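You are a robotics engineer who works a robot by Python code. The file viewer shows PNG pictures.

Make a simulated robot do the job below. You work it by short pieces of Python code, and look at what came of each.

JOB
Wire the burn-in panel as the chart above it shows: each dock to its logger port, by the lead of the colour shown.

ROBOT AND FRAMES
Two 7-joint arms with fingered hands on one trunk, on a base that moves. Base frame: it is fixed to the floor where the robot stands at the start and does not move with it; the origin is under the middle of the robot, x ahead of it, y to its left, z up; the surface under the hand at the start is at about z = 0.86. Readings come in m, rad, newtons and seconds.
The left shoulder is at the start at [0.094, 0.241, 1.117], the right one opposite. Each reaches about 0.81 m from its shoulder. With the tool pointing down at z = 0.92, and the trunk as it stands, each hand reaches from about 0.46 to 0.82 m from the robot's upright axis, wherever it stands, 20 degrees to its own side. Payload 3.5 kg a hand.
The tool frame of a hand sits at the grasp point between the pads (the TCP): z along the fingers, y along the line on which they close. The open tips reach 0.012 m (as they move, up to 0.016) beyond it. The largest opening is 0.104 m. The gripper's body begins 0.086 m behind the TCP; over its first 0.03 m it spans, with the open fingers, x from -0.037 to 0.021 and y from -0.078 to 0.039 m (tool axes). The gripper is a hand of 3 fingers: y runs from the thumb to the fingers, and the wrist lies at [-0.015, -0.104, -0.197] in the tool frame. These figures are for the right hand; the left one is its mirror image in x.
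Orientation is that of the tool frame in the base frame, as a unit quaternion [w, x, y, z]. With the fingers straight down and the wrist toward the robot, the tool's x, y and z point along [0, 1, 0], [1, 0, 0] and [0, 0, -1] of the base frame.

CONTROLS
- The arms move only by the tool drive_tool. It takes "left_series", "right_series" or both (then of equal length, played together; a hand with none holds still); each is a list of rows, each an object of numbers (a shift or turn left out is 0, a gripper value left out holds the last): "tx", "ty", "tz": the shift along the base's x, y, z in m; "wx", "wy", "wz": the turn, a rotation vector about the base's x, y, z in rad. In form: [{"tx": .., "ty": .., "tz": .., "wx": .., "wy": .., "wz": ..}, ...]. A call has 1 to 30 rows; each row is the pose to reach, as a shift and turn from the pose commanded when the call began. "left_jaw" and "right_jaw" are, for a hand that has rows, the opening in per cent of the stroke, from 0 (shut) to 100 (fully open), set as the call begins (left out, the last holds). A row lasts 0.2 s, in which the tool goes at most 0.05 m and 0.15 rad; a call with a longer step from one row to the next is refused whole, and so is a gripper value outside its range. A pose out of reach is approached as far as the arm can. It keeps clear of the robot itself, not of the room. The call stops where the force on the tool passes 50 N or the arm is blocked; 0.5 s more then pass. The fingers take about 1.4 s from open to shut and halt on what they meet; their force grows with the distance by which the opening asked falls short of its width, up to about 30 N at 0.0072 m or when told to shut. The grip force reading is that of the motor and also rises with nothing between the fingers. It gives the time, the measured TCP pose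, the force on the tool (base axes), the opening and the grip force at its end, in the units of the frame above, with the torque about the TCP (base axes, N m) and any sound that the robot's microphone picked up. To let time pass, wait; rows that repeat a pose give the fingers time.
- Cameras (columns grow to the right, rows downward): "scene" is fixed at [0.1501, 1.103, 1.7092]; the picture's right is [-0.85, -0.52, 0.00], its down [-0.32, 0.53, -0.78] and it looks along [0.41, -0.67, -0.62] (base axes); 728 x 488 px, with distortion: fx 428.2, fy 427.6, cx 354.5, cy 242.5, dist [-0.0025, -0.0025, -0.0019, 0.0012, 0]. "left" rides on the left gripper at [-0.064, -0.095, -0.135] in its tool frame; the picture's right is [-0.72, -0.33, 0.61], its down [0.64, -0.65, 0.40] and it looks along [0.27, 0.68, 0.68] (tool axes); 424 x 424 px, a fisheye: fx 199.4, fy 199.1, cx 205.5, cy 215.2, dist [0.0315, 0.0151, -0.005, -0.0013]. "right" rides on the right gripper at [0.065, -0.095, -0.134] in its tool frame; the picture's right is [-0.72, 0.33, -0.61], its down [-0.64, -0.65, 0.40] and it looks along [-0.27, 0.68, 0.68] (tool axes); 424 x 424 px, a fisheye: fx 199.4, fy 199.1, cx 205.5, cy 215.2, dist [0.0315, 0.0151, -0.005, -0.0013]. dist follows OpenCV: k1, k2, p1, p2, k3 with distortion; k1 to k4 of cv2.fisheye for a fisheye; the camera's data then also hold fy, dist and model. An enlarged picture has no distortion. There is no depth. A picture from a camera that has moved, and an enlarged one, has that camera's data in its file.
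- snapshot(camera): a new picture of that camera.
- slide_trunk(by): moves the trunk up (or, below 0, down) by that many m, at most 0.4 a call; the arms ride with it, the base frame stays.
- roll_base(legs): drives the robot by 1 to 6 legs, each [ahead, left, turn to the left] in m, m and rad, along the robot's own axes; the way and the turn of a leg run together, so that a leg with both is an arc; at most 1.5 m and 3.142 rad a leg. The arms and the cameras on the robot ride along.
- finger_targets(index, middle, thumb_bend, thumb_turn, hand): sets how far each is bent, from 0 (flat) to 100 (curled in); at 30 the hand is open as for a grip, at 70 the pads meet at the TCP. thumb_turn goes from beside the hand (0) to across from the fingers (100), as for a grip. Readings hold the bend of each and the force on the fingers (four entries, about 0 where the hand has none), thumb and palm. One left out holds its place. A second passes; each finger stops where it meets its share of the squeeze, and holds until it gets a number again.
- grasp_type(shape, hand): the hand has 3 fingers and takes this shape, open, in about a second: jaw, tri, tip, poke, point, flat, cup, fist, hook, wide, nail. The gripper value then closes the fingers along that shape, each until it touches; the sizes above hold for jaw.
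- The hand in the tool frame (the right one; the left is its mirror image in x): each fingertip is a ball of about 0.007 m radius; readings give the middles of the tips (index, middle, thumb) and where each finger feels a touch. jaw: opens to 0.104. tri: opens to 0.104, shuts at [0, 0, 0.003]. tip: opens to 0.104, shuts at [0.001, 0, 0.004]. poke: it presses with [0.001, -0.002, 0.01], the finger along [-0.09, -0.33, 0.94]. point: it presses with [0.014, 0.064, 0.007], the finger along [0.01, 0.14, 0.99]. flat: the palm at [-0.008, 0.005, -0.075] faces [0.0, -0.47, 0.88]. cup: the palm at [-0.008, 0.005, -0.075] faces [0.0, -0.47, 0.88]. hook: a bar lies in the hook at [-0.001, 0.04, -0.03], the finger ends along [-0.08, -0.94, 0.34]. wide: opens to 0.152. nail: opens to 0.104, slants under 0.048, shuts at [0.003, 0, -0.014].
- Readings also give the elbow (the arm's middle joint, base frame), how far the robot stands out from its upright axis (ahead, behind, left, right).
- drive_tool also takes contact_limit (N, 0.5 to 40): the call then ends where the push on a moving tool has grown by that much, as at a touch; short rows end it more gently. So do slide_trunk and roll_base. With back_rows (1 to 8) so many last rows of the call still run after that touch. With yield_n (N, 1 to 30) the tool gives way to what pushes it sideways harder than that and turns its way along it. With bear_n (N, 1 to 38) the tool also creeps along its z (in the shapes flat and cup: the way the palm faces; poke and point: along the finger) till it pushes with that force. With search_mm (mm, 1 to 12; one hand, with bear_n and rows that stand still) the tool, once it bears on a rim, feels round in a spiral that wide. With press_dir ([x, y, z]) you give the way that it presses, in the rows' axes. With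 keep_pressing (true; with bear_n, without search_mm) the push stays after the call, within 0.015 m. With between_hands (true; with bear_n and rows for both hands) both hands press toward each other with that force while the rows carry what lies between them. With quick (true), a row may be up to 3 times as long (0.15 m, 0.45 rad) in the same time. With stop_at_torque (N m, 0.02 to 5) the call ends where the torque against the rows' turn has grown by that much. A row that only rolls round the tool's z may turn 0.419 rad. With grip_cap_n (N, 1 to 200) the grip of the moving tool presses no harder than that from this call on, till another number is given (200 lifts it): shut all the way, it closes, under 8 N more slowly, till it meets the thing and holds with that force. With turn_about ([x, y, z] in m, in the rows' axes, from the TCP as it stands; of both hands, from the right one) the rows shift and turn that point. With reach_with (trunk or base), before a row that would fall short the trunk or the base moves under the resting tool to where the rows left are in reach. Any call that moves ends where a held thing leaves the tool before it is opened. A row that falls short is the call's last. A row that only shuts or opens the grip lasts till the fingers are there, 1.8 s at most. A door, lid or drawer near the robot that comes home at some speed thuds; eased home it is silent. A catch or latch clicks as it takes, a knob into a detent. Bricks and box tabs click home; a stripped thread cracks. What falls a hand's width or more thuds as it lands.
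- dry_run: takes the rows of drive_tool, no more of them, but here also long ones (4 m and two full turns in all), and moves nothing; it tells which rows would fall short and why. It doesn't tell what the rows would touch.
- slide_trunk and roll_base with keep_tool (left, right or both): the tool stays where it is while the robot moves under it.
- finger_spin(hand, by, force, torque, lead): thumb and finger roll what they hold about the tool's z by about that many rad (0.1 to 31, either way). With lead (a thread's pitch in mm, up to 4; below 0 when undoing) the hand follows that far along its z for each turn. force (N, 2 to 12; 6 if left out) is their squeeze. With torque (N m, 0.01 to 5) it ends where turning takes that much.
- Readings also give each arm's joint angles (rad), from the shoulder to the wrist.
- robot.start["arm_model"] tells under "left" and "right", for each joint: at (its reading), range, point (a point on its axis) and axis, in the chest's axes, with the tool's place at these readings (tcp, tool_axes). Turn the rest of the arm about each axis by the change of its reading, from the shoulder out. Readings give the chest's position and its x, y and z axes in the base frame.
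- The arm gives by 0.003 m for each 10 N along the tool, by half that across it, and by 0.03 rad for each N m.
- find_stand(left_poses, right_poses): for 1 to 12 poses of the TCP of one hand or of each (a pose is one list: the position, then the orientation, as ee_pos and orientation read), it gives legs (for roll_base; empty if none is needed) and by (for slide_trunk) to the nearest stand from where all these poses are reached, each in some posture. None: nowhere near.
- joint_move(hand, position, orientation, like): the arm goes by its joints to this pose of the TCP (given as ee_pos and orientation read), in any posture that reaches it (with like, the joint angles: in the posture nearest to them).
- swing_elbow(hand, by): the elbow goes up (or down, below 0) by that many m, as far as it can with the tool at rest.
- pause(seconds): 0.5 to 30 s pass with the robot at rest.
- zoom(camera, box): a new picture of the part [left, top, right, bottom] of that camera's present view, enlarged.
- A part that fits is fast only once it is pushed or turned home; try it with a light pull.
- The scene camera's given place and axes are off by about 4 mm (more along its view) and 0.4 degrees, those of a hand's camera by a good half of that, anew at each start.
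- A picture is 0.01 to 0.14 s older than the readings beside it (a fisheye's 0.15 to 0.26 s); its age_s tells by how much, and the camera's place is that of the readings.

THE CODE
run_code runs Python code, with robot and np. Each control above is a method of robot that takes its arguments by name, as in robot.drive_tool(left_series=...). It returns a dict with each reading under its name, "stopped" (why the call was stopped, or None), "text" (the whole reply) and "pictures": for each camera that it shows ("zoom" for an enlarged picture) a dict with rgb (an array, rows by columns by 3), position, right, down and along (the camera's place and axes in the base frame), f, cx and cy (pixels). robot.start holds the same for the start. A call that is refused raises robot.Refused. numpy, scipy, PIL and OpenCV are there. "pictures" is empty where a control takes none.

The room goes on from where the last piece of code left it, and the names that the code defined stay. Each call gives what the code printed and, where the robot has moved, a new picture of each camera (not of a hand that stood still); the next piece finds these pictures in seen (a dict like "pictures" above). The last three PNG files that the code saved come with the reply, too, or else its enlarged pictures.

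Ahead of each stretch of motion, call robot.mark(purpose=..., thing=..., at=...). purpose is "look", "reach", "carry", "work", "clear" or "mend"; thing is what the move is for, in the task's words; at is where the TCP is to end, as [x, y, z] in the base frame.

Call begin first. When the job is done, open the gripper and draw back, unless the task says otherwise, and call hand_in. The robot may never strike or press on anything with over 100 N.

Request:
begin()

```text
The code runs in /workdir/runs/start0.
t: 0.0
left_ee_pos: [0.3972, 0.423, 1.322]
left_orientation: [0.0, 0.707, 0.707, 0.0]
left_contact_force: [-0.1, -0.3, -0.3]
left_wrist_torque: [0.02, 0.0, -0.02]
left_width: 0.1035
left_grip_force: 0.1
left_shape: jaw
left_bend: [30.0, 30.0, 30.0, 97.0]
left_finger forces: [0.0, 0.1, 0.1, 0.0, 0.0, 0.0]
left_fingertips: [[-0.0059, 0.0581, 0.0028], [0.0112, 0.059, 0.0038], [0.0008, -0.0585, 0.0024]]
left_joint angles: [2.904, 1.056, -1.592, 1.34, 1.719, -2.011, 0.316]
left_elbow: [0.1659, 0.4886, 1.2734]
right_ee_pos: [0.5586, -0.0344, 1.3016]
right_orientation: [-0.001, 0.707, 0.707, 0.001]
right_contact_force: [0.1, 0.4, 0.2]
right_wrist_torque: [0.0, 0.0, 0.04]
right_width: 0.1036
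right_grip_force: 0.1
right_shape: jaw
right_bend: [30.0, 30.0, 30.0, 97.0]
right_finger forces: [0.1, 0.1, 0.1, 0.0, 0.0, 0.0]
right_fingertips: [[0.0065, 0.0586, 0.003], [-0.0114, 0.0593, 0.0037], [0.0002, -0.0596, 0.0012]]
right_joint angles: [2.309, -0.094, -0.77, 0.778, 0.857, -2.011, 0.66]
right_elbow: [0.3418, -0.1908, 1.2855]
trunk travel left (down, up): [-0.215, 0.539]
robot x, y, heading: [-0.0015, -0.0001, 0.001]
stands out: [0.635, 0.24, 0.55, 0.3]
chest position: [0.075, -0.0001, 1.1202]
chest axes: [[0.9786, 0.0, -0.2058], [0.0, 1.0, 0.0], [0.2058, 0.0, 0.9786]]
at 0 s; pictures: scene, right, left
```

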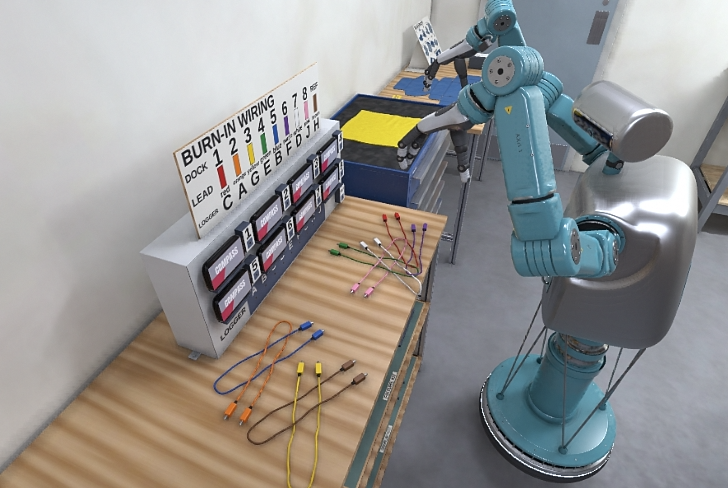

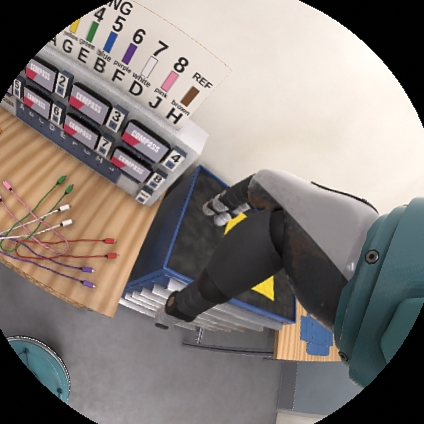

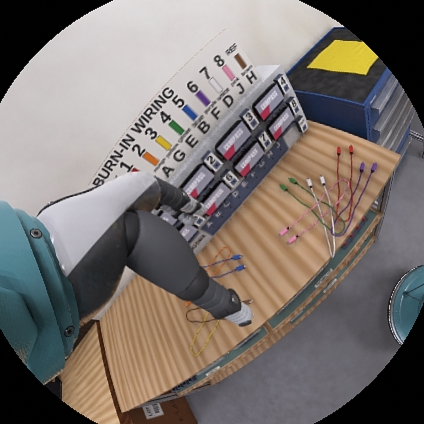

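```python
from PIL import Image
import cv2
def save(p,name):
    Image.fromarray(p['rgb']).save(name)
print(robot.start.keys())
for k,v in robot.start['pictures'].items():
    print(k,{a:b for a,b in v.items() if a!='rgb'})
z1=robot.zoom(camera='scene',box=[160,50,360,250])['pictures']['zoom']
z2=robot.zoom(camera='scene',box=[180,180,360,360])['pictures']['zoom']
z3=robot.zoom(camera='left',box=[170,30,330,190])['pictures']['zoom']
print({a:b for a,b in z1.items() if a!='rgb'},z1['rgb'].shape)
print(robot.start['arm_model'])
```

```text
dict_keys(['stopped', 'text', 't', 'left_ee_pos', 'left_orientation', 'left_contact_force', 'left_wrist_torque', 'left_width', 'left_grip_force', 'left_shape', 'left_bend', 'left_finger forces', 'left_fingertips', 'left_joint angles', 'left_elbow', 'right_ee_pos', 'right_orientation', 'right_contact_force', 'right_wrist_torque', 'right_width', 'right_grip_force', 'right_shape', 'right_bend', 'right_finger forces', 'right_fingertips', 'right_joint angles', 'right_elbow', 'trunk travel left (down, up)', 'robot x, y, heading', 'stands out', 'chest position', 'chest axes', 'pictures', 'arm_model'])
scene {'position': array([0.1501, 1.103 , 1.7092]), 'right': array([-0.8524, -0.5228,  0.    ]), 'down': array([-0.3245,  0.5291, -0.784 ]), 'along': array([ 0.4099, -0.6683, -0.6207]), 'f': 428.2, 'cx': 354.5, 'cy': 242.5, 'fy': 427.6, 'dist': array([-0.0025, -0.0025, -0.0019,  0.0012,  0.    ]), 'model': 'radial', 'age_s': 0.033}
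right {'position': array([0.4643, 0.0314, 1.4373]), 'right': array([ 0.327 , -0.7199,  0.6123]), 'down': array([-0.6531, -0.6403, -0.4041]), 'along': array([ 0.683 , -0.2678, -0.6795]), 'f': 199.4, 'cx': 205.5, 'cy': 215.2, 'fy': 199.1, 'dist': array([ 0.0315,  0.0151, -0.005 , -0.0013]), 'model': 'fisheye', 'age_s': 0.243}
left {'position': array([0.3013, 0.3578, 1.4562]), 'right': array([-0.3269, -0.7191, -0.6132]), 'down': array([-0.6524,  0.6412, -0.4041]), 'along': array([ 0.6837,  0.2679, -0.6787]), 'f': 199.4, 'cx': 205.5, 'cy': 215.2, 'fy': 199.1, 'dist': array([ 0.0315,  0.0151, -0.005 , -0.0013]), 'model': 'fisheye', 'age_s': 0.235}
{'position': array([0.1501, 1.103 , 1.7092]), 'right': array([-0.8524, -0.5228,  0.    ]), 'down': array([-0.3245,  0.5291, -0.784 ]), 'along': array([ 0.4099, -0.6683, -0.6207]), 'f': 1037.6, 'cx': 593.5, 'cy': 466.6, 'age_s': 0.033} (485, 728, 3)
{'left': {'at': [2.90458, 1.0554, -1.59226, 1.34041, 1.72002, -2.0101, 0.31573], 'range': [[-1.15192, 2.96706], [-0.40143, 2.56563], [-2.56563, 2.56563], [0.03491, 2.51327], [-2.86234, 2.86234], [-2.00713, 2.00713], [-3.00197, 3.00197]], 'point': [[0.02, 0.1735, 0.0], [0.02, 0.2405, 0.0], [0.0305, 0.3192, 0.0433], [0.0614, 0.4888, 0.1686], [0.085, 0.4913, 0.2592], [0.1315, 0.4381, 0.4348], [0.1729, 0.4381, 0.3986]], 'axis': [[0.0, -1.0, 0.0], [-0.972, 0.0, 0.2348], [-0.1157, -0.8701, -0.4791], [0.9674, 0.0106, -0.2529], [-0.2456, 0.281, -0.9278], [-0.2044, -0.9506, -0.2338], [-0.7532, 0.0001, 0.6578]], 'slides': [False, False, False, False, False, False, False], 'tcp': [0.2743, 0.423, 0.2633], 'tool_axes': [[0.0001, 1.0, -0.0001], [0.9786, -0.0001, 0.2057], [0.2057, -0.0001, -0.9786]]}, 'right': {'at': [2.30907, -0.09442, -0.76952, 0.77929, 0.85713, -2.00992, 0.65956], 'range': [[-1.15192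, 2.96706], [-0.40143, 2.56563], [-2.56563, 2.56563], [0.03491, 2.51327], [-2.86234, 2.86234], [-2.00713, 2.00713], [-3.00197, 3.00197]], 'point': [[0.02, -0.1735, 0.0], [0.02, -0.2405, 0.0], [0.0866, -0.232, 0.0606], [0.2268, -0.1922, 0.2161], [0.2659, -0.1551, 0.2926], [0.2943, -0.0502, 0.4476], [0.3357, -0.0502, 0.4114]], 'axis': [[0.0, -1.0, 0.0], [0.673, 0.0, -0.7397], [0.7364, 0.0943, 0.67], [-0.4181, -0.7151, 0.5602], [0.1501, 0.5539, 0.819], [0.4035, -0.7905, 0.4607], [0.7531, 0.001, -0.6579]], 'slides': [False, False, False, False, False, False, False], 'tcp': [0.4371, -0.0349, 0.2761], 'tool_axes': [[-0.0005, 1.0, 0.001], [0.9786, 0.0003, 0.2055], [0.2055, 0.0011, -0.9786]]}}
at 0 s; pictures: 002_zoom.png, 003_zoom.png, 004_zoom.png
```

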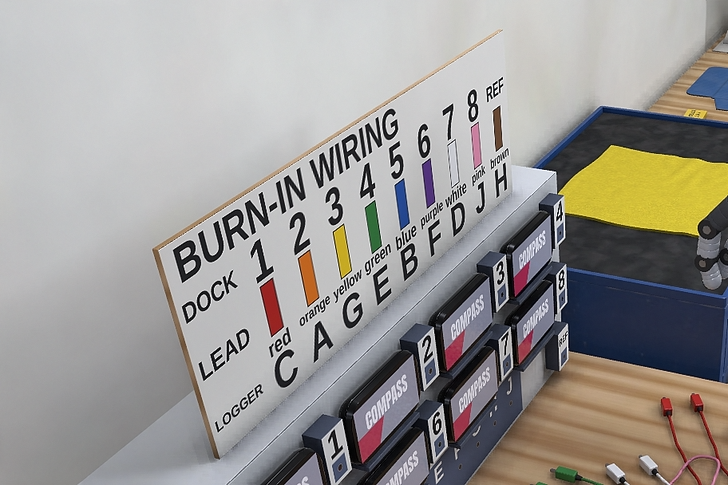

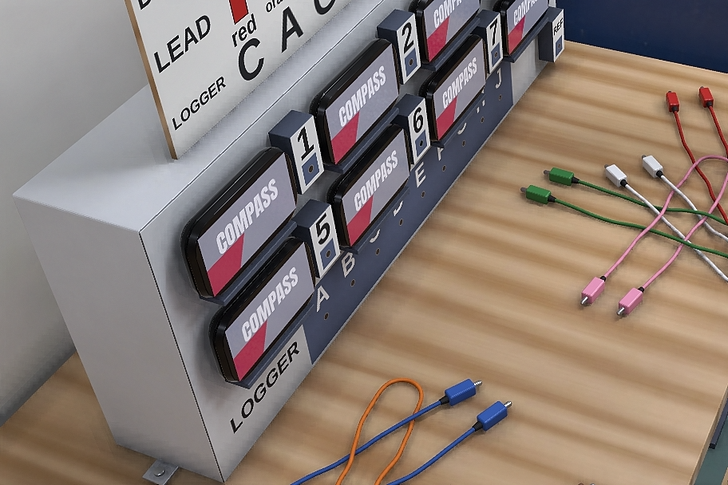

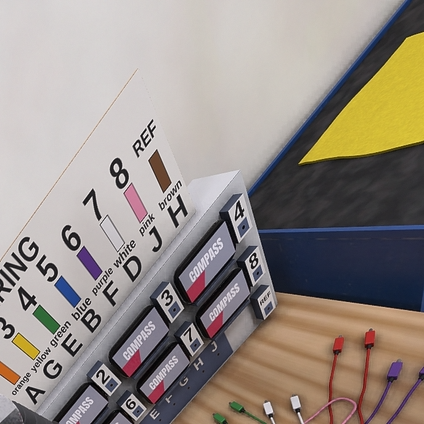

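```python
za=robot.zoom(camera='scene',box=[320,195,450,310])['pictures']['zoom']
zb=robot.zoom(camera='scene',box=[200,305,400,488])['pictures']['zoom']
zc=robot.zoom(camera='scene',box=[200,240,300,340])['pictures']['zoom']
```

```text
at 0 s; pictures: 005_zoom.png, 006_zoom.png, 007_zoom.png
```

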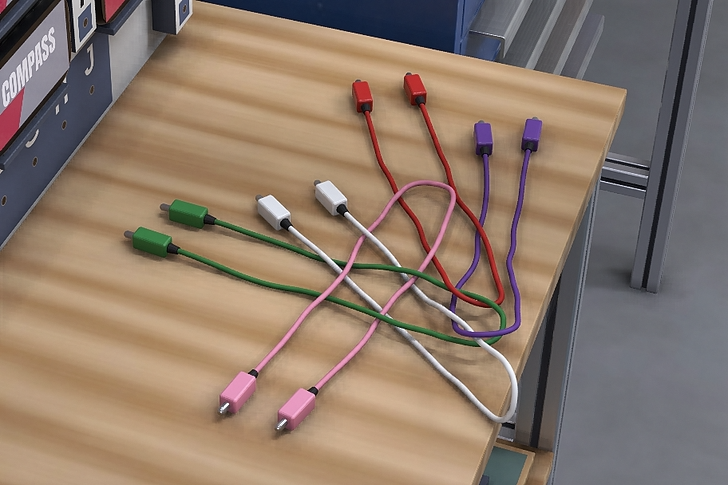

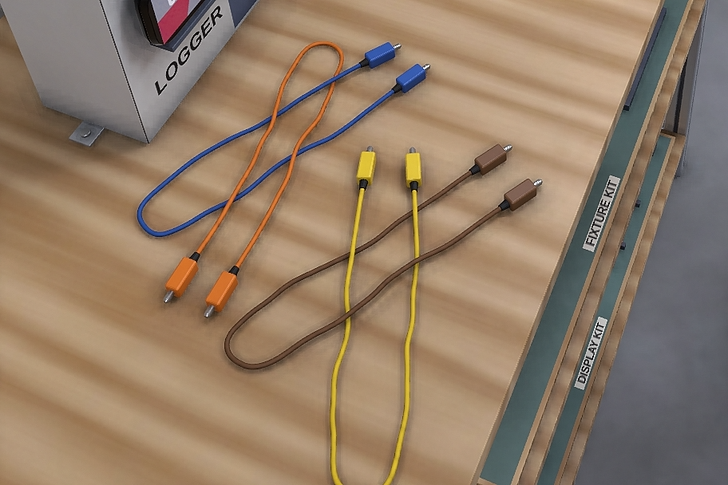

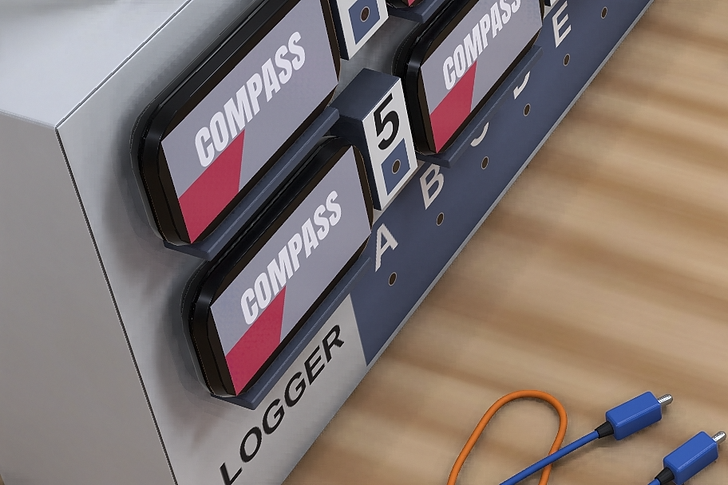

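```python
zd=robot.zoom(camera='right',box=[60,90,190,220])['pictures']['zoom']
ze=robot.zoom(camera='right',box=[0,45,100,145])['pictures']['zoom']
zf=robot.zoom(camera='left',box=[190,110,300,230])['pictures']['zoom']
```

```text
at 0 s; pictures: 008_zoom.png, 009_zoom.png, 010_zoom.png
```

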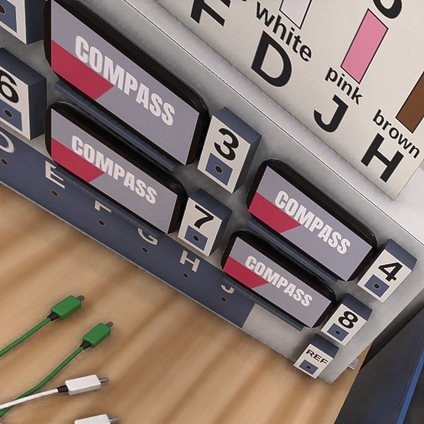

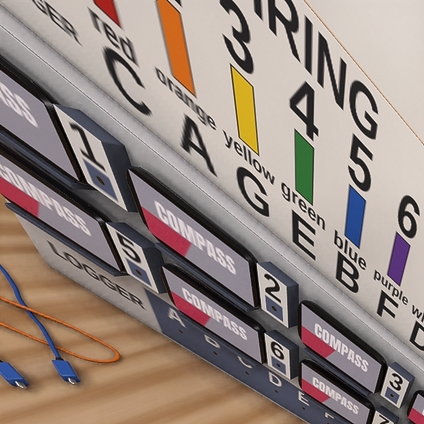

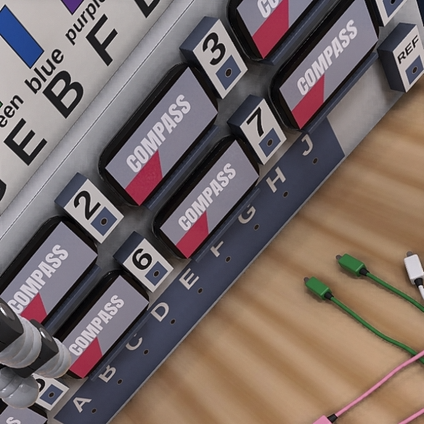

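```python
from scipy.spatial.transform import Rotation as Rot
from scipy.optimize import least_squares
np.set_printoptions(precision=4,suppress=True,linewidth=160)
def ray(p,u,v):
    fy=p.get('fy',p['f'])
    x=(u-p['cx'])/p['f']; y=(v-p['cy'])/fy
    m=p.get('model')
    if m=='fisheye':
        td=np.hypot(x,y); k=p['dist']; t=td
        for _ in range(20):
            t=td/(1+k[0]*t**2+k[1]*t**4+k[2]*t**6+k[3]*t**8)
        d=np.array([np.sin(t)*x/max(td,1e-9),np.sin(t)*y/max(td,1e-9),np.cos(t)])
    else:
        if m=='radial':
            K=np.array([[p['f'],0,p['cx']],[0,fy,p['cy']],[0,0,1]])
            x,y=cv2.undistortPoints(np.array([[[u,v]]],float),K,np.array(p['dist']))[0,0]
        d=np.array([x,y,1.])
    w=d[0]*p['right']+d[1]*p['down']+d[2]*p['along']
    return np.array(p['position']),w/np.linalg.norm(w)
def proj(p,X):
    X=np.array(X,float)-p['position']
    c=np.array([X@p['right'],X@p['down'],X@p['along']])
    fy=p.get('fy',p['f']); m=p.get('model')
    if m=='fisheye':
        r=np.hypot(c[0],c[1]); t=np.arctan2(r,c[2]); k=p['dist']
        td=t*(1+k[0]*t**2+k[1]*t**4+k[2]*t**6+k[3]*t**8)
        x,y=c[0]/r*td,c[1]/r*td
    else:
        x,y=c[0]/c[2],c[1]/c[2]
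        if m=='radial':
            k=p['dist'];r2=x*x+y*y;f=1+k[0]*r2+k[1]*r2*r2
            x,y=x*f+2*k[2]*x*y+k[3]*(r2+2*x*x),y*f+k[2]*(r2+2*y*y)+2*k[3]*x*y
    return np.array([p['cx']+p['f']*x,p['cy']+fy*y])
def tri(obs):
    A=np.zeros((3,3));b=np.zeros(3);rs=[ray(p,*uv) for p,uv in obs]
    for o,d in rs:
        M=np.eye(3)-np.outer(d,d);A+=M;b+=M@o
    X=np.linalg.solve(A,b)
    return X,np.array([np.linalg.norm(np.cross(X-o,d)) for o,d in rs])
def onplane(p,uv,ax,val):
    o,d=ray(p,*uv); return o+d*(val-o[ax])/d[ax]
O={}
def add(p,d):
    for k,uv in d.items(): O.setdefault(k,[]).append((p,uv))
add(zc,{'5':(396,166),'1':(364,14),'A':(392,279),'B':(440,219),'C':(485,163),'D':(527,110),'E':(566,60),'F':(604,13)})
add(zf,{'2':(104,221),'3':(228,73),'6':(157,274),'7':(269,143),'R':(416,70),'5':(52,394),'A':(93,413),'B':(119,382),'C':(147,353),'D':(175,322),'E':(202,290),'F':(230,258),'G':(258,226),'H':(286,194),'J':(313,163)})
add(zd,{'3':(216,170),'7':(198,237),'4':(377,285),'8':(337,334),'R':(311,368),'D':(5,163),'E':(52,192),'F':(97,220),'G':(140,247),'H':(182,273),'J':(223,298)})
add(ze,{'1':(101,182),'5':(142,274),'2':(278,308),'6':(279,367)})
add(z3,{'4':(243,226),'8':(257,273),'R':(268,309)})
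add(z1,{'1':(340,467),'2':(429,368),'3':(502,293),'4':(561,230)})
for k in sorted(O):
    print(k,*tri(O[k]))
print('green1',tri([(za,(151,241)),(zd,(68,306)),(zf,(318,288))]))
print('green1',tri([(za,(151,241)),(zd,(68,306))]))
print('green2',tri([(za,(188,213)),(zd,(97,335)),(zf,(351,265))]))
print('blue',tri([(zb,(380,54)),(ze,(65,371))]),tri([(zb,(412,77)),(ze,(10,375))]))
```

```text
1 [0.7598 0.5707 1.0976] [0.0011 0.0018 0.0008]
2 [0.7935 0.3938 1.0994] [0.0037 0.0039 0.0007]
3 [0.8192 0.2211 1.1007] [0.0013 0.0003 0.001 ]
4 [0.8491 0.0469 1.1042] [0.0013 0.0019 0.001 ]
5 [0.7611 0.5686 0.9978] [0.0019 0.0019 0.0035]
6 [0.7903 0.3939 0.9988] [0.0013 0.0013]
7 [0.8253 0.2206 0.999 ] [0.0024 0.0024]
8 [0.8533 0.0456 0.9997] [0.0006 0.0006]
A [0.7793 0.569  0.9044] [0.0004 0.0004]
B [0.7893 0.5193 0.904 ] [0.0005 0.0005]
C [0.7977 0.4699 0.9027] [0.0003 0.0003]
D [0.8065 0.4215 0.9049] [0.0012 0.0026 0.0034]
E [0.8137 0.374  0.9076] [0.0019 0.0034 0.0035]
F [0.8207 0.3263 0.9096] [0.0024 0.0041 0.0038]
G [0.8229 0.2768 0.9186] [0.0026 0.0026]
H [0.8348 0.2299 0.915 ] [0.0023 0.0023]
J [0.8533 0.1825 0.9043] [0.0017 0.0017]
R [0.8583 0.0423 0.9006] [0.002 0.002 0.001]
green1 (array([0.7308, 0.2769, 0.8754]), array([0.0023, 0.0036, 0.0014]))
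green1 (array([0.7311, 0.2774, 0.8759]), array([0.003, 0.003]))
green2 (array([0.7247, 0.2365, 0.8759]), array([0.0021, 0.0021, 0.    ]))
blue (array([0.6311, 0.5572, 0.8754]), array([0.0017, 0.0017])) (array([0.5894, 0.5634, 0.8744]), array([0.0019, 0.0019]))
at 0 s; pictures: none, as the robot has not moved
```

```python
def projN(p,X):
    X=np.asarray(X,float)-p['position']
    c=np.stack([X@p['right'],X@p['down'],X@p['along']],-1)
    fy=p.get('fy',p['f']); m=p.get('model')
    if m=='fisheye':
        r=np.hypot(c[...,0],c[...,1])+1e-12; t=np.arctan2(r,c[...,2]); k=p['dist']
        td=t*(1+k[0]*t**2+k[1]*t**4+k[2]*t**6+k[3]*t**8)
        x,y=c[...,0]/r*td,c[...,1]/r*td
    else:
        zz=np.where(c[...,2]>1e-6,c[...,2],1e-6)
        x,y=c[...,0]/zz,c[...,1]/zz
        if m=='radial':
            k=p['dist'];r2=x*x+y*y;f=1+k[0]*r2+k[1]*r2*r2
            x,y=x*f+2*k[2]*x*y+k[3]*(r2+2*x*x),y*f+k[2]*(r2+2*y*y)+2*k[3]*x*y
    return np.stack([p['cx']+p['f']*x,p['cy']+fy*y],-1)
def ortho(pics,xr,yr,z,res=0.0008,grid=0.05):
    xs=np.arange(xr[1],xr[0],-res); ys=np.arange(yr[1],yr[0],-res)
    X=np.stack(list(np.meshgrid(xs,ys,indexing='ij'))+[np.full((len(xs),len(ys)),z)],-1)
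    out=np.zeros((len(xs),len(ys),3),np.uint8)
    for p in pics:
        uv=projN(p,X).astype(np.float32); h,w=p['rgb'].shape[:2]
        m=(uv[...,0]>=0)&(uv[...,0]<w-1)&(uv[...,1]>=0)&(uv[...,1]<h-1)
        im=cv2.remap(p['rgb'],uv[...,0],uv[...,1],cv2.INTER_CUBIC)
        out[m]=im[m]
    if grid:
        for x in np.arange(np.ceil(xr[0]/grid)*grid,xr[1],grid):
            r=int(round((xr[1]-x)/res)); cv2.line(out,(0,r),(10,r),(0,0,0),1); cv2.putText(out,'%.2f'%x,(12,r+4),0,0.4,(0,0,0),1)
            for y in np.arange(np.ceil(yr[0]/grid)*grid,yr[1],grid):
                cv2.circle(out,(int(round((yr[1]-y)/res)),r),1,(0,0,0),-1)
        for y in np.arange(np.ceil(yr[0]/grid)*grid,yr[1],grid):
            c=int(round((yr[1]-y)/res)); cv2.putText(out,'%.2f'%y,(c-15,len(xs)-6),0,0.4,(0,0,0),1)
    return out
def Z(cam,box): return robot.zoom(camera=cam,box=[int(round(b)) for b in box])['pictures']['zoom']
def scene_tiles():
    T=[robot.snapshot(camera='scene')['pictures']['scene']]
    for b in [(200,380,362,488),(200,300,362,408),(290,300,452,408),(240,230,402,338),(300,180,462,288),(310,230,472,338)]:
        T.append(Z('scene',b))
    return T
T0=scene_tiles()
Image.fromarray(ortho(T0,(0.38,0.92),(-0.12,1.0),0.868)).save('top.png')
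save(Z('scene',(360,240,435,300)),'a.png')
save(Z('scene',(270,370,345,440)),'b.png')
```

```text
at 0 s; pictures: top.png, a.png, b.png
```

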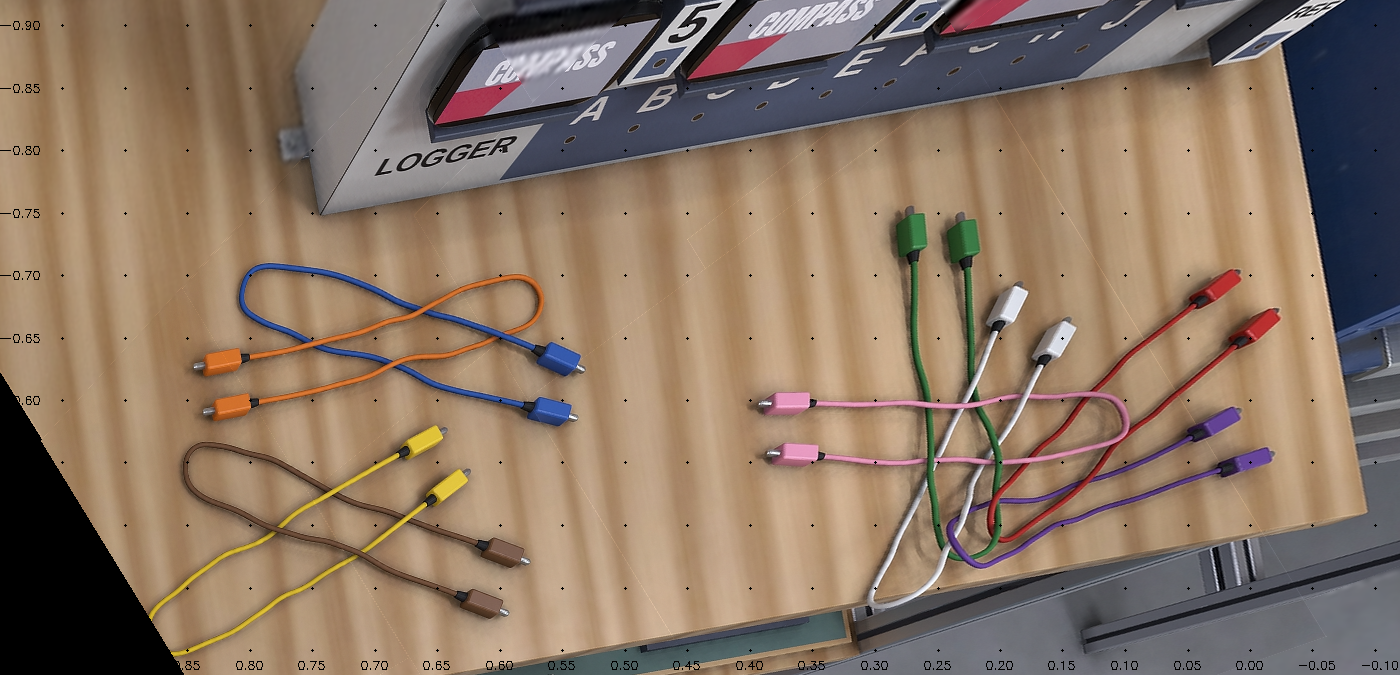

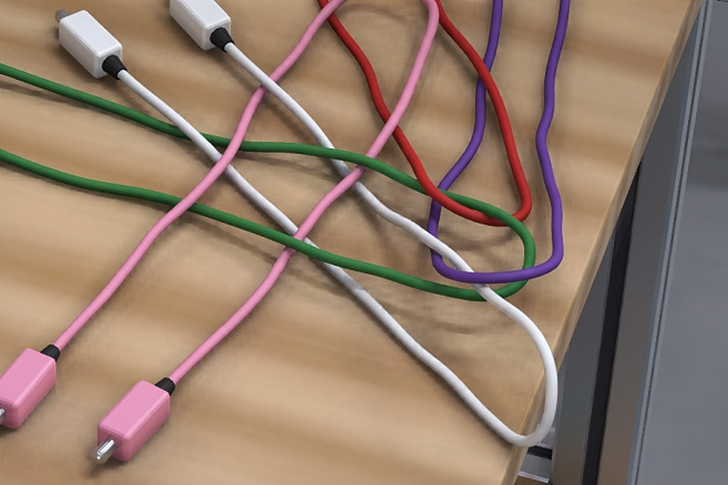

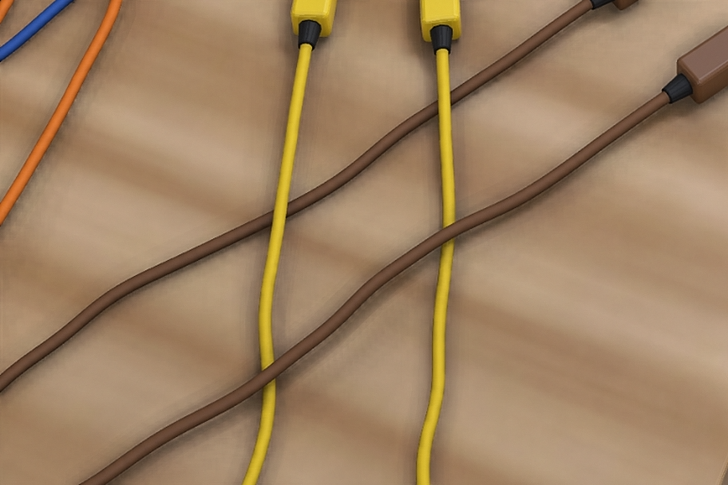

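```python
pb=Z('scene',(292,316,332,344)); save(pb,'a.png')
po=Z('scene',(218,398,258,428)); save(po,'b.png')
pc=Z('scene',(235,312,315,385)); save(pc,'c.png')
print(pb['f'],pb['rgb'].shape)
```

```text
6638.4 (485, 728, 3)
at 0 s; pictures: a.png, b.png, c.png
```

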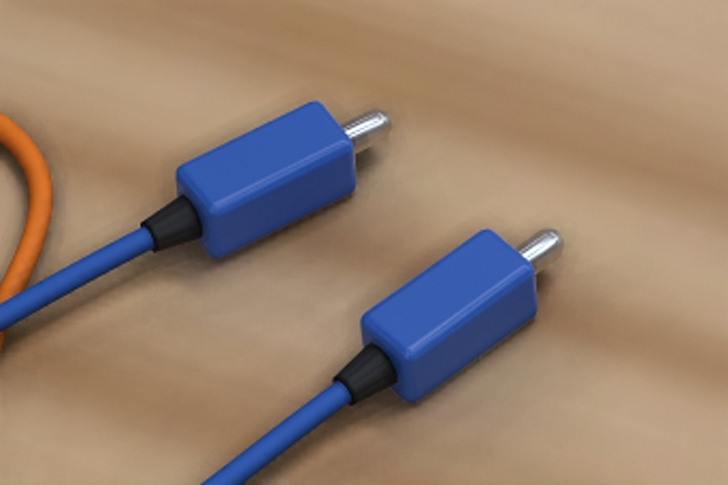

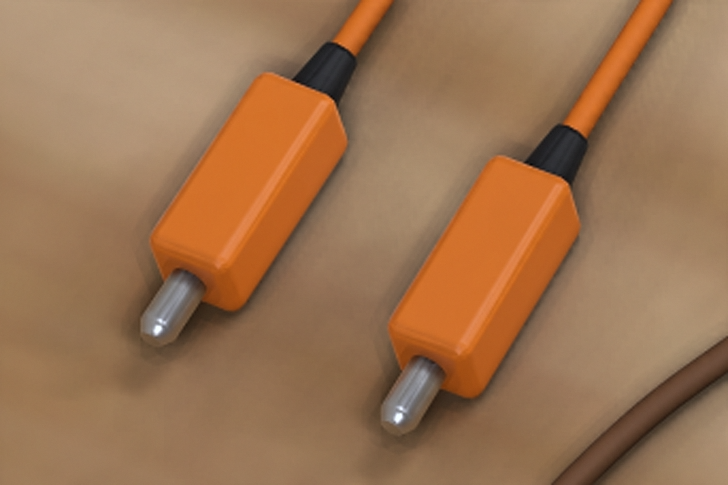

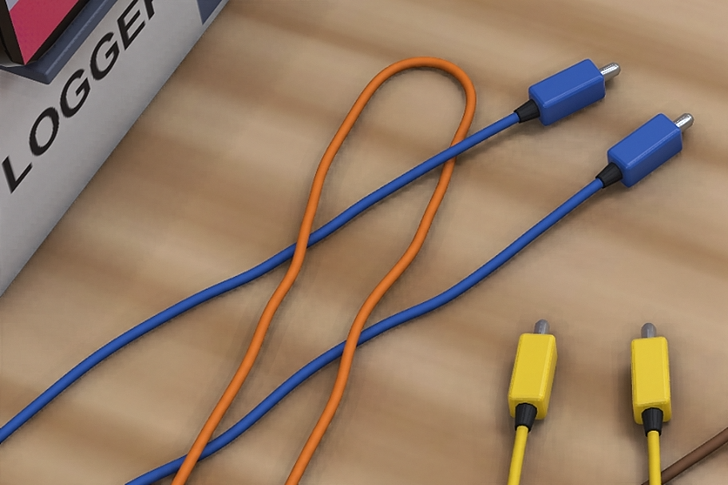

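```python
def plugpts(c,h,L,W,H,zt):
    a=np.array([np.cos(h),np.sin(h),0]);l=np.array([-np.sin(h),np.cos(h),0]);k=np.array([0,0,1.])
    return lambda f,s,t: np.array([c[0],c[1],zt])+a*f*L/2+l*s*W/2+k*t*H
def res(q):
    L,W,H,PL,BL=q[:5];r=[]
    P=plugpts(q[5:7],q[7],L,W,H,0.862)
    for (f,s,t),uv in [((1,1,1),(488,227)),((1,-1,1),(535,263)),((-1,-1,1),(411,359)),((-1,1,1),(360,316)),((-1,-1,0),(411,406)),((1,-1,0),(538,315)),((1+2*PL/L,0,.5),(559,237)),((-1-2*BL/L,0,.5),(343,391))]:
        r+=list(proj(pb,P(f,s,t))-uv)
    P=plugpts(q[8:10],q[10],L,W,H,0.862)
    for (f,s,t),uv in [((-1,-1,1),(495,153)),((-1,1,1),(571,180)),((1,1,1),(461,354)),((1,-1,1),(386,324)),((1,1,0),(476,401)),((-1,1,0),(581,230)),((1+2*PL/L,0,.5),(394,426)),((-1-2*BL/L,0,.5),(573,130))]:
        r+=list(proj(po,P(f,s,t))-uv)
    return r
s=least_squares(res,[.028,.014,.014,.01,.008,.59,.56,-1.7,.59,.81,1.7]);print(s.x,np.array(s.fun).round(1))
# socket crops
Uv=np.array([0.174,-0.985,0]);Nv=np.array([0.985,0.174,0]);A0=np.array([0.7793,0.569,0.904])
S0={k:A0+Uv*0.05*i for i,k in enumerate('ABCDEFGHJ')}
for i in range(4):
    S0[str(i+1)]=A0+Uv*(0.177*i-0.003)-Nv*0.02+[0,0,0.196]; S0[str(i+5)]=A0+Uv*(0.177*i-0.003)-Nv*0.02+[0,0,0.095]
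S0['R']=A0+Uv*(0.177*3)-Nv*0.02+[0,0,-0.003]
def crop(cam,base,X,half=0.02,size=120):
    uv=proj(base,X); d=np.linalg.norm(X-base['position'])
    w=base['rgb'].shape[1]; h=base['rgb'].shape[0]
    bw=w/6/2; bh=h/6/2
    if not(0<=uv[0]<w and 0<=uv[1]<h): return None
    l=np.clip(uv[0]-bw,0,w-2*bw); t=np.clip(uv[1]-bh,0,h-2*bh)
    return Z(cam,(l,t,l+2*bw,t+2*bh))
CR={}
for cam in ['scene','left','right']:
    base=robot.start['pictures'][cam]
    sheet=np.zeros((3*240,6*240,3),np.uint8)
    for i,(k,X) in enumerate(S0.items()):
        p=crop(cam,base,X)
        if p is None: continue
        CR[cam,k]=p
        uv=proj(p,X); sc=4 if cam=='scene' else 6
        M=np.array([[sc,0,120-sc*uv[0]],[0,sc,120-sc*uv[1]]])
        im=cv2.warpAffine(p['rgb'],M,(240,240),flags=cv2.INTER_CUBIC)
        cv2.circle(im,(120,120),2,(0,255,0),-1); cv2.putText(im,k,(5,20),0,0.7,(255,255,0),2)
        sheet[i//6*240:i//6*240+240,i%6*240:i%6*240+240]=im
    Image.fromarray(sheet).save(cam+'.png')
```

```text
[ 0.0266  0.0116  0.012   0.0095  0.0092  0.5904  0.5611 -1.8189  0.5942  0.8157  1.7577] [ 0.1 -2.1  0.4  2.4 -2.6 -1.7  1.2 -0.3  1.8  0.   0.8 -0.9 -1.3  0.6 -0.5  2.  -0.4 -0.8 -2.3  0.3  1.1 -0.2  0.7  0.4  0.5 -0.   0.9 -2.1 -1.5  0.2  1.1
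  2.2]
at 0 s; pictures: scene.png, left.png, right.png
```

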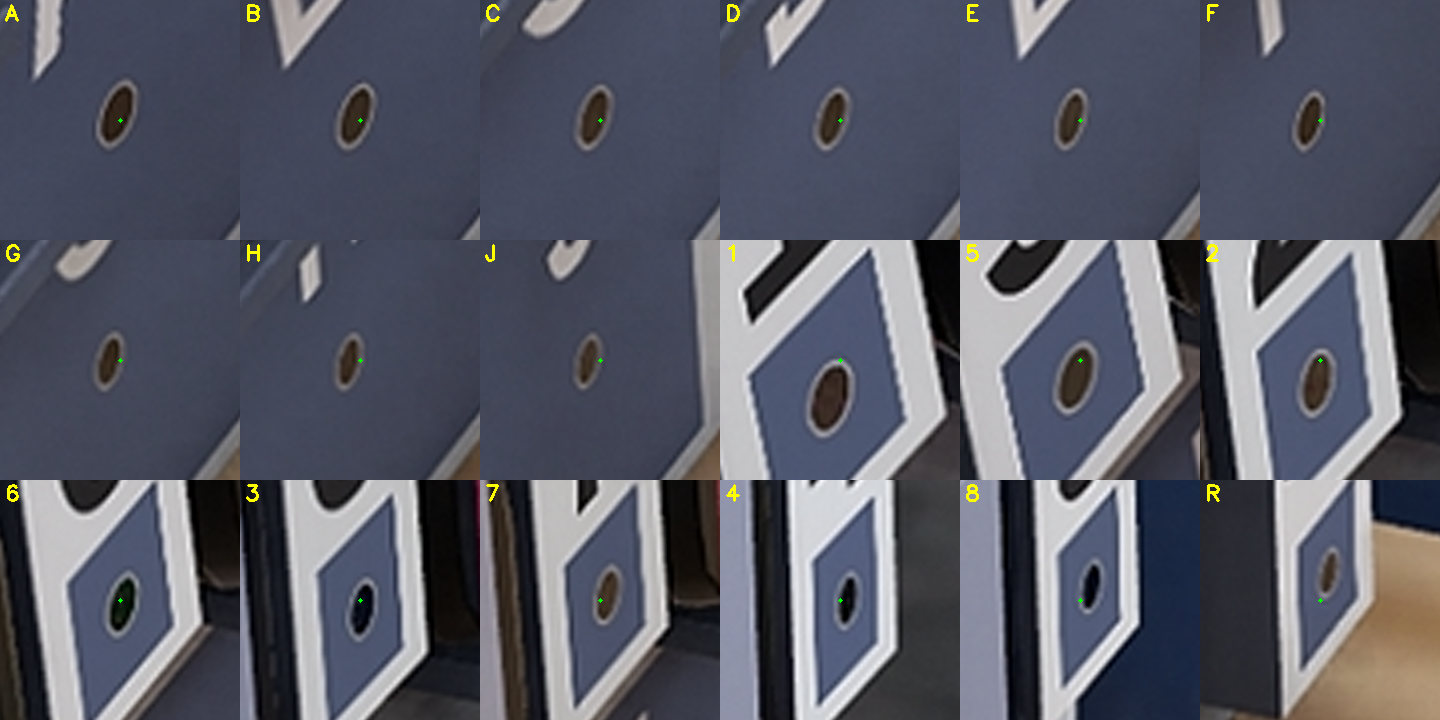

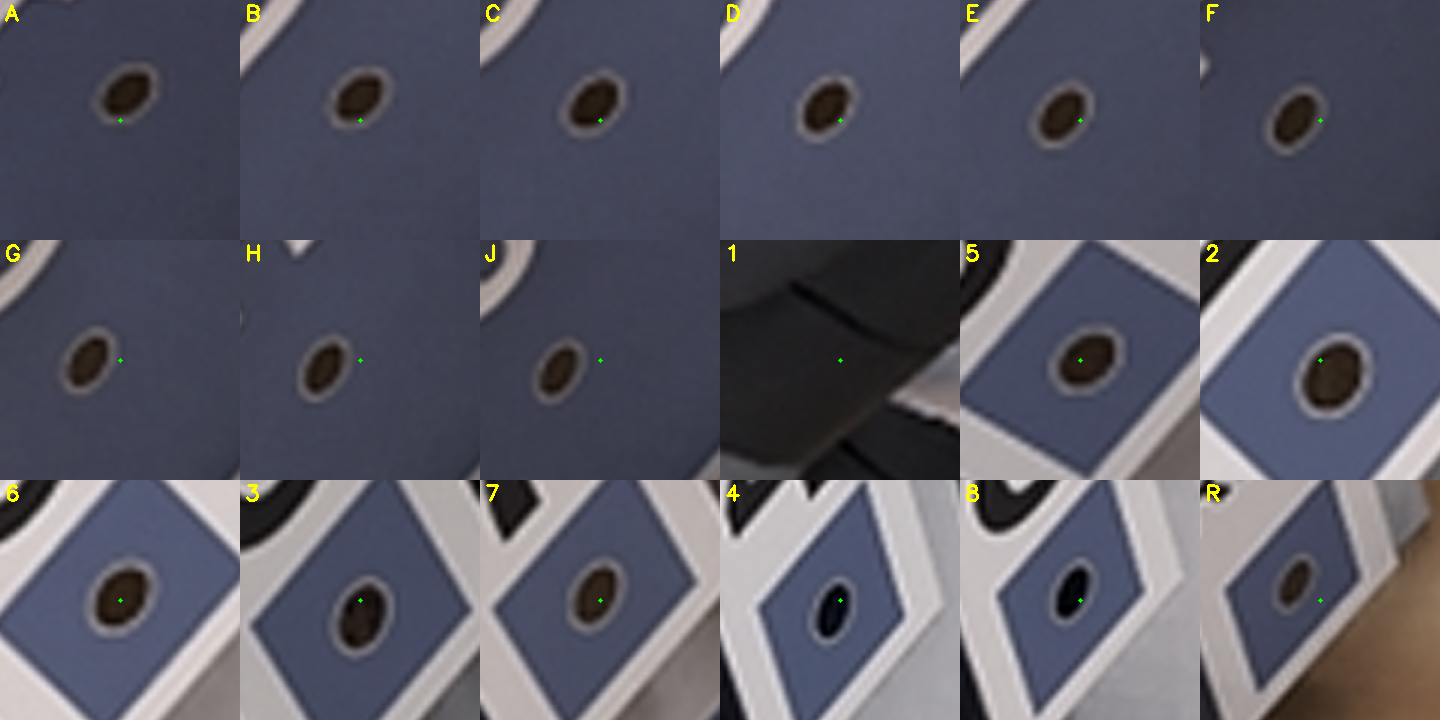

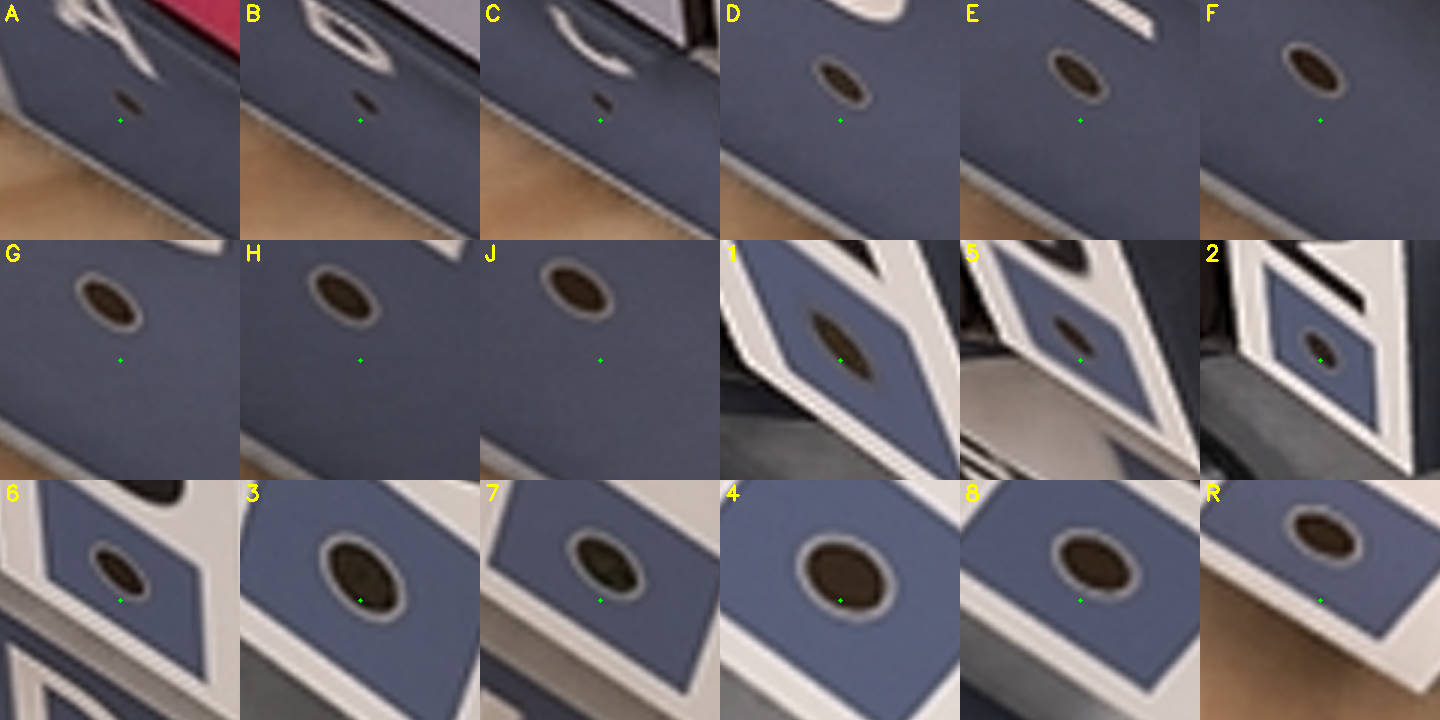

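```python
order=list(S0.keys())
pk={'scene':[(117,114),(356,116),(594,117),(832,118),(1071,119),(1309,120),(109,361),(349,361),(588,361),(830,398),(1076,377),(1316,382),(123,604),(362,609),(608,594),(848,600),(1091,586),(1328,573)],
'left':[(127,93),(360,98),(594,103),(826,107),(1062,115),(1295,119),(89,361),(324,368),(559,371),None,(1087,360),(1333,376),(121,598),(362,616),(596,595),(833,611),(1073,593),(1295,583)],
'right':[(128,102),(365,102),None,(842,82),(1078,76),(1314,70),(108,302),(343,295),(577,289),(842,346),(1073,338),(1321,350),(120,571),(363,578),(606,564),(846,577),(1096,564),(1324,535)]}
OBS=[]  # (cam, pic, toolpose or None, key, uv, weight)
def Rq(q): return Rot.from_quat([q[1],q[2],q[3],q[0]])
def qof(R): q=R.as_quat(); return [float(q[3]),float(q[0]),float(q[1]),float(q[2])]
for cam in pk:
    sc=4 if cam=='scene' else 6
    for i,k in enumerate(order):
        c=pk[cam][i]
        if c is None: continue
        p=CR[cam,k]; uv=proj(p,S0[k])+(np.array([c[0]-i%6*240,c[1]-i//6*240])-120)/sc
        pp={a:b for a,b in p.items() if a!='rgb'}
        OBS.append((cam,pp,None if cam=='scene' else Rq(robot.start[cam+'_orientation']).as_matrix(),k,uv,1.0))
CAL={'scene':np.zeros(6),'left':np.zeros(6),'right':np.zeros(6)}
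def fix(p,cam,Rt=None,cal=None):
    e=(cal or CAL)[cam]; q=dict(p)
    if Rt is None: Rt=np.eye(3)
    dR=Rot.from_rotvec(Rt@e[3:]).as_matrix()
    q['position']=p['position']+Rt@e[:3]
    for a in('right','down','along'): q[a]=dR@p[a]
    return q
def sockets(m):
    x,y,z,yaw,pl,s1,pd,off,z5,z1,sR,zR=m
    n=np.array([np.cos(yaw),np.sin(yaw),0]);u=np.array([np.sin(yaw),-np.cos(yaw),0]);A=np.array([x,y,z])
    S={k:A+u*pl*i for i,k in enumerate('ABCDEFGHJ')}
    for i in range(4):
        S[str(i+1)]=A+u*(s1+pd*i)-n*off+[0,0,z1]; S[str(i+5)]=A+u*(s1+pd*i)-n*off+[0,0,z5]
    S['R']=A+u*(s1+3*pd+sR)-n*off+[0,0,zR]
    return S,n,u
m0=np.array([.7793,.569,.904,.175,.05,-.003,.177,.02,.095,.196,0,0])
def bares(q):
    S,n,u=sockets(q[:12]); cal={'scene':q[12:18],'left':q[18:24],'right':q[24:30]}; r=[]
    for cam,p,Rt,k,uv,w in OBS:
        r+=list(w*(proj(fix(p,cam,Rt,cal),S[k])-uv)/p['f']/(0.0003 if cam=='scene' else 0.0006))
    r+=list(q[12:15]/0.003)+list(q[15:18]/0.004)+list(q[18:21]/0.0015)+list(q[21:24]/0.003)+list(q[24:27]/0.0015)+list(q[27:30]/0.003)
    return np.array(r)
s=least_squares(bares,np.r_[m0,np.zeros(18)],x_scale=0.001);Q=s.x
print(Q[:12],Q[12:18],Q[18:24],Q[24:30],np.sqrt(np.mean(s.fun**2)),np.abs(s.fun).max())
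print(np.sqrt(np.diag(np.linalg.inv(s.jac.T@s.jac))))
CAL={'scene':Q[12:18],'left':Q[18:24],'right':Q[24:30]};SK,Nv,Uv=sockets(Q[:12])
for k in SK: print(k,SK[k])
```

```text
[ 0.7856  0.5714  0.9046  0.1751  0.0495 -0.0049  0.1783  0.0216  0.0939  0.193   0.0002 -0.0001] [ 0.0006 -0.0022  0.0007  0.0054 -0.0047  0.0015] [ 0.0013 -0.0008 -0.0015 -0.003   0.0044  0.0014] [-0.0008  0.0006  0.0016 -0.0015 -0.0003 -0.0003] 0.449657400402442 1.4652731011215672
[0.0018 0.0015 0.0022 0.0018 0.0001 0.0002 0.0005 0.0002 0.0004 0.0006 0.0003 0.0004 0.002  0.0026 0.0018 0.001  0.0014 0.0017 0.0011 0.0011 0.0011 0.0017
 0.0009 0.0018 0.0013 0.0012 0.0011 0.0012 0.0007 0.0018]
A [0.7856 0.5714 0.9046]
B [0.7943 0.5226 0.9046]
C [0.8029 0.4738 0.9046]
D [0.8115 0.425  0.9046]
E [0.8202 0.3762 0.9046]
F [0.8288 0.3274 0.9046]
G [0.8374 0.2786 0.9046]
H [0.8461 0.2298 0.9046]
J [0.8547 0.181  0.9046]
1 [0.7635 0.5724 1.0975]
5 [0.7635 0.5724 0.9985]
2 [0.7945 0.3969 1.0975]
6 [0.7945 0.3969 0.9985]
3 [0.8256 0.2214 1.0975]
7 [0.8256 0.2214 0.9985]
4 [0.8567 0.0458 1.0975]
8 [0.8567 0.0458 0.9985]
R [0.8567 0.0456 0.9044]
at 0 s; pictures: none, as the robot has not moved
```

```python
ST=robot.start
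def look(cam,X,mag=6,st=None):
    "calibrated enlarged picture centred on the point X"
    r=robot.snapshot(camera=cam); base=r['pictures'][cam]
    uv=proj(base,X); h,w=base['rgb'].shape[:2]
    bw=w/mag/2; bh=h/mag/2
    l=np.clip(uv[0]-bw,0,w-2*bw); t=np.clip(uv[1]-bh,0,h-2*bh)
    p=Z(cam,(l,t,l+2*bw,t+2*bh))
    Rt=None if cam=='scene' else Rq(ST[cam+'_orientation']).as_matrix()
    q=fix(p,cam,Rt); q['raw']={a:b for a,b in p.items() if a!='rgb'}; q['Rt']=Rt; q['cam']=cam
    return q
def view(p,X,half=0.03,size=480):
    "virtual pinhole view centred on X, upright"
    o=p['position']; a=np.array(X)-o; d=np.linalg.norm(a); a=a/d
    r=np.cross(a,[0,0,1.]); r/=np.linalg.norm(r); dn=np.cross(a,r)
    f=size/2*d/half
    q={'position':o,'right':r,'down':dn,'along':a,'f':f,'cx':size/2,'cy':size/2}
    g=np.arange(size); uu,vv=np.meshgrid(g,g)
    P=o+((uu-size/2)/f)[...,None]*r+((vv-size/2)/f)[...,None]*dn+a
    uv=projN(p,P).astype(np.float32)
    q['rgb']=cv2.remap(p['rgb'],uv[...,0],uv[...,1],cv2.INTER_CUBIC)
    q['src']=p
    return q
def sheet(ims,name,cols=3):
    ims=[i['rgb'] if isinstance(i,dict) else i for i in ims]
    h=max(i.shape[0] for i in ims);w=max(i.shape[1] for i in ims);rows=(len(ims)+cols-1)//cols
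    o=np.zeros((rows*h,min(cols,len(ims))*w,3),np.uint8)
    for k,i in enumerate(ims): o[k//cols*h:k//cols*h+i.shape[0],k%cols*w:k%cols*w+i.shape[1]]=i
    Image.fromarray(o).save(name)
Xg=np.array([0.735,0.255,0.868])
vg=[view(look(c,Xg),Xg,0.045) for c in('scene','left','right')]
Xr=np.array([0.68,0.01,0.868])
vr=[view(look(c,Xr),Xr,0.045) for c in('scene','left','right')]
sheet(vg+vr,'a.png')
Xp=SK['5']+[0,0,-0.02]
vp=[view(look(c,Xp,5),Xp,0.07) for c in('scene','left','right')]
Xp=SK['8']+[0,0,-0.04]
vq=[view(look(c,Xp,5),Xp,0.08) for c in('scene','left','right')]
sheet(vp+vq,'b.png')
```

```text
at 0 s; pictures: a.png, b.png
```

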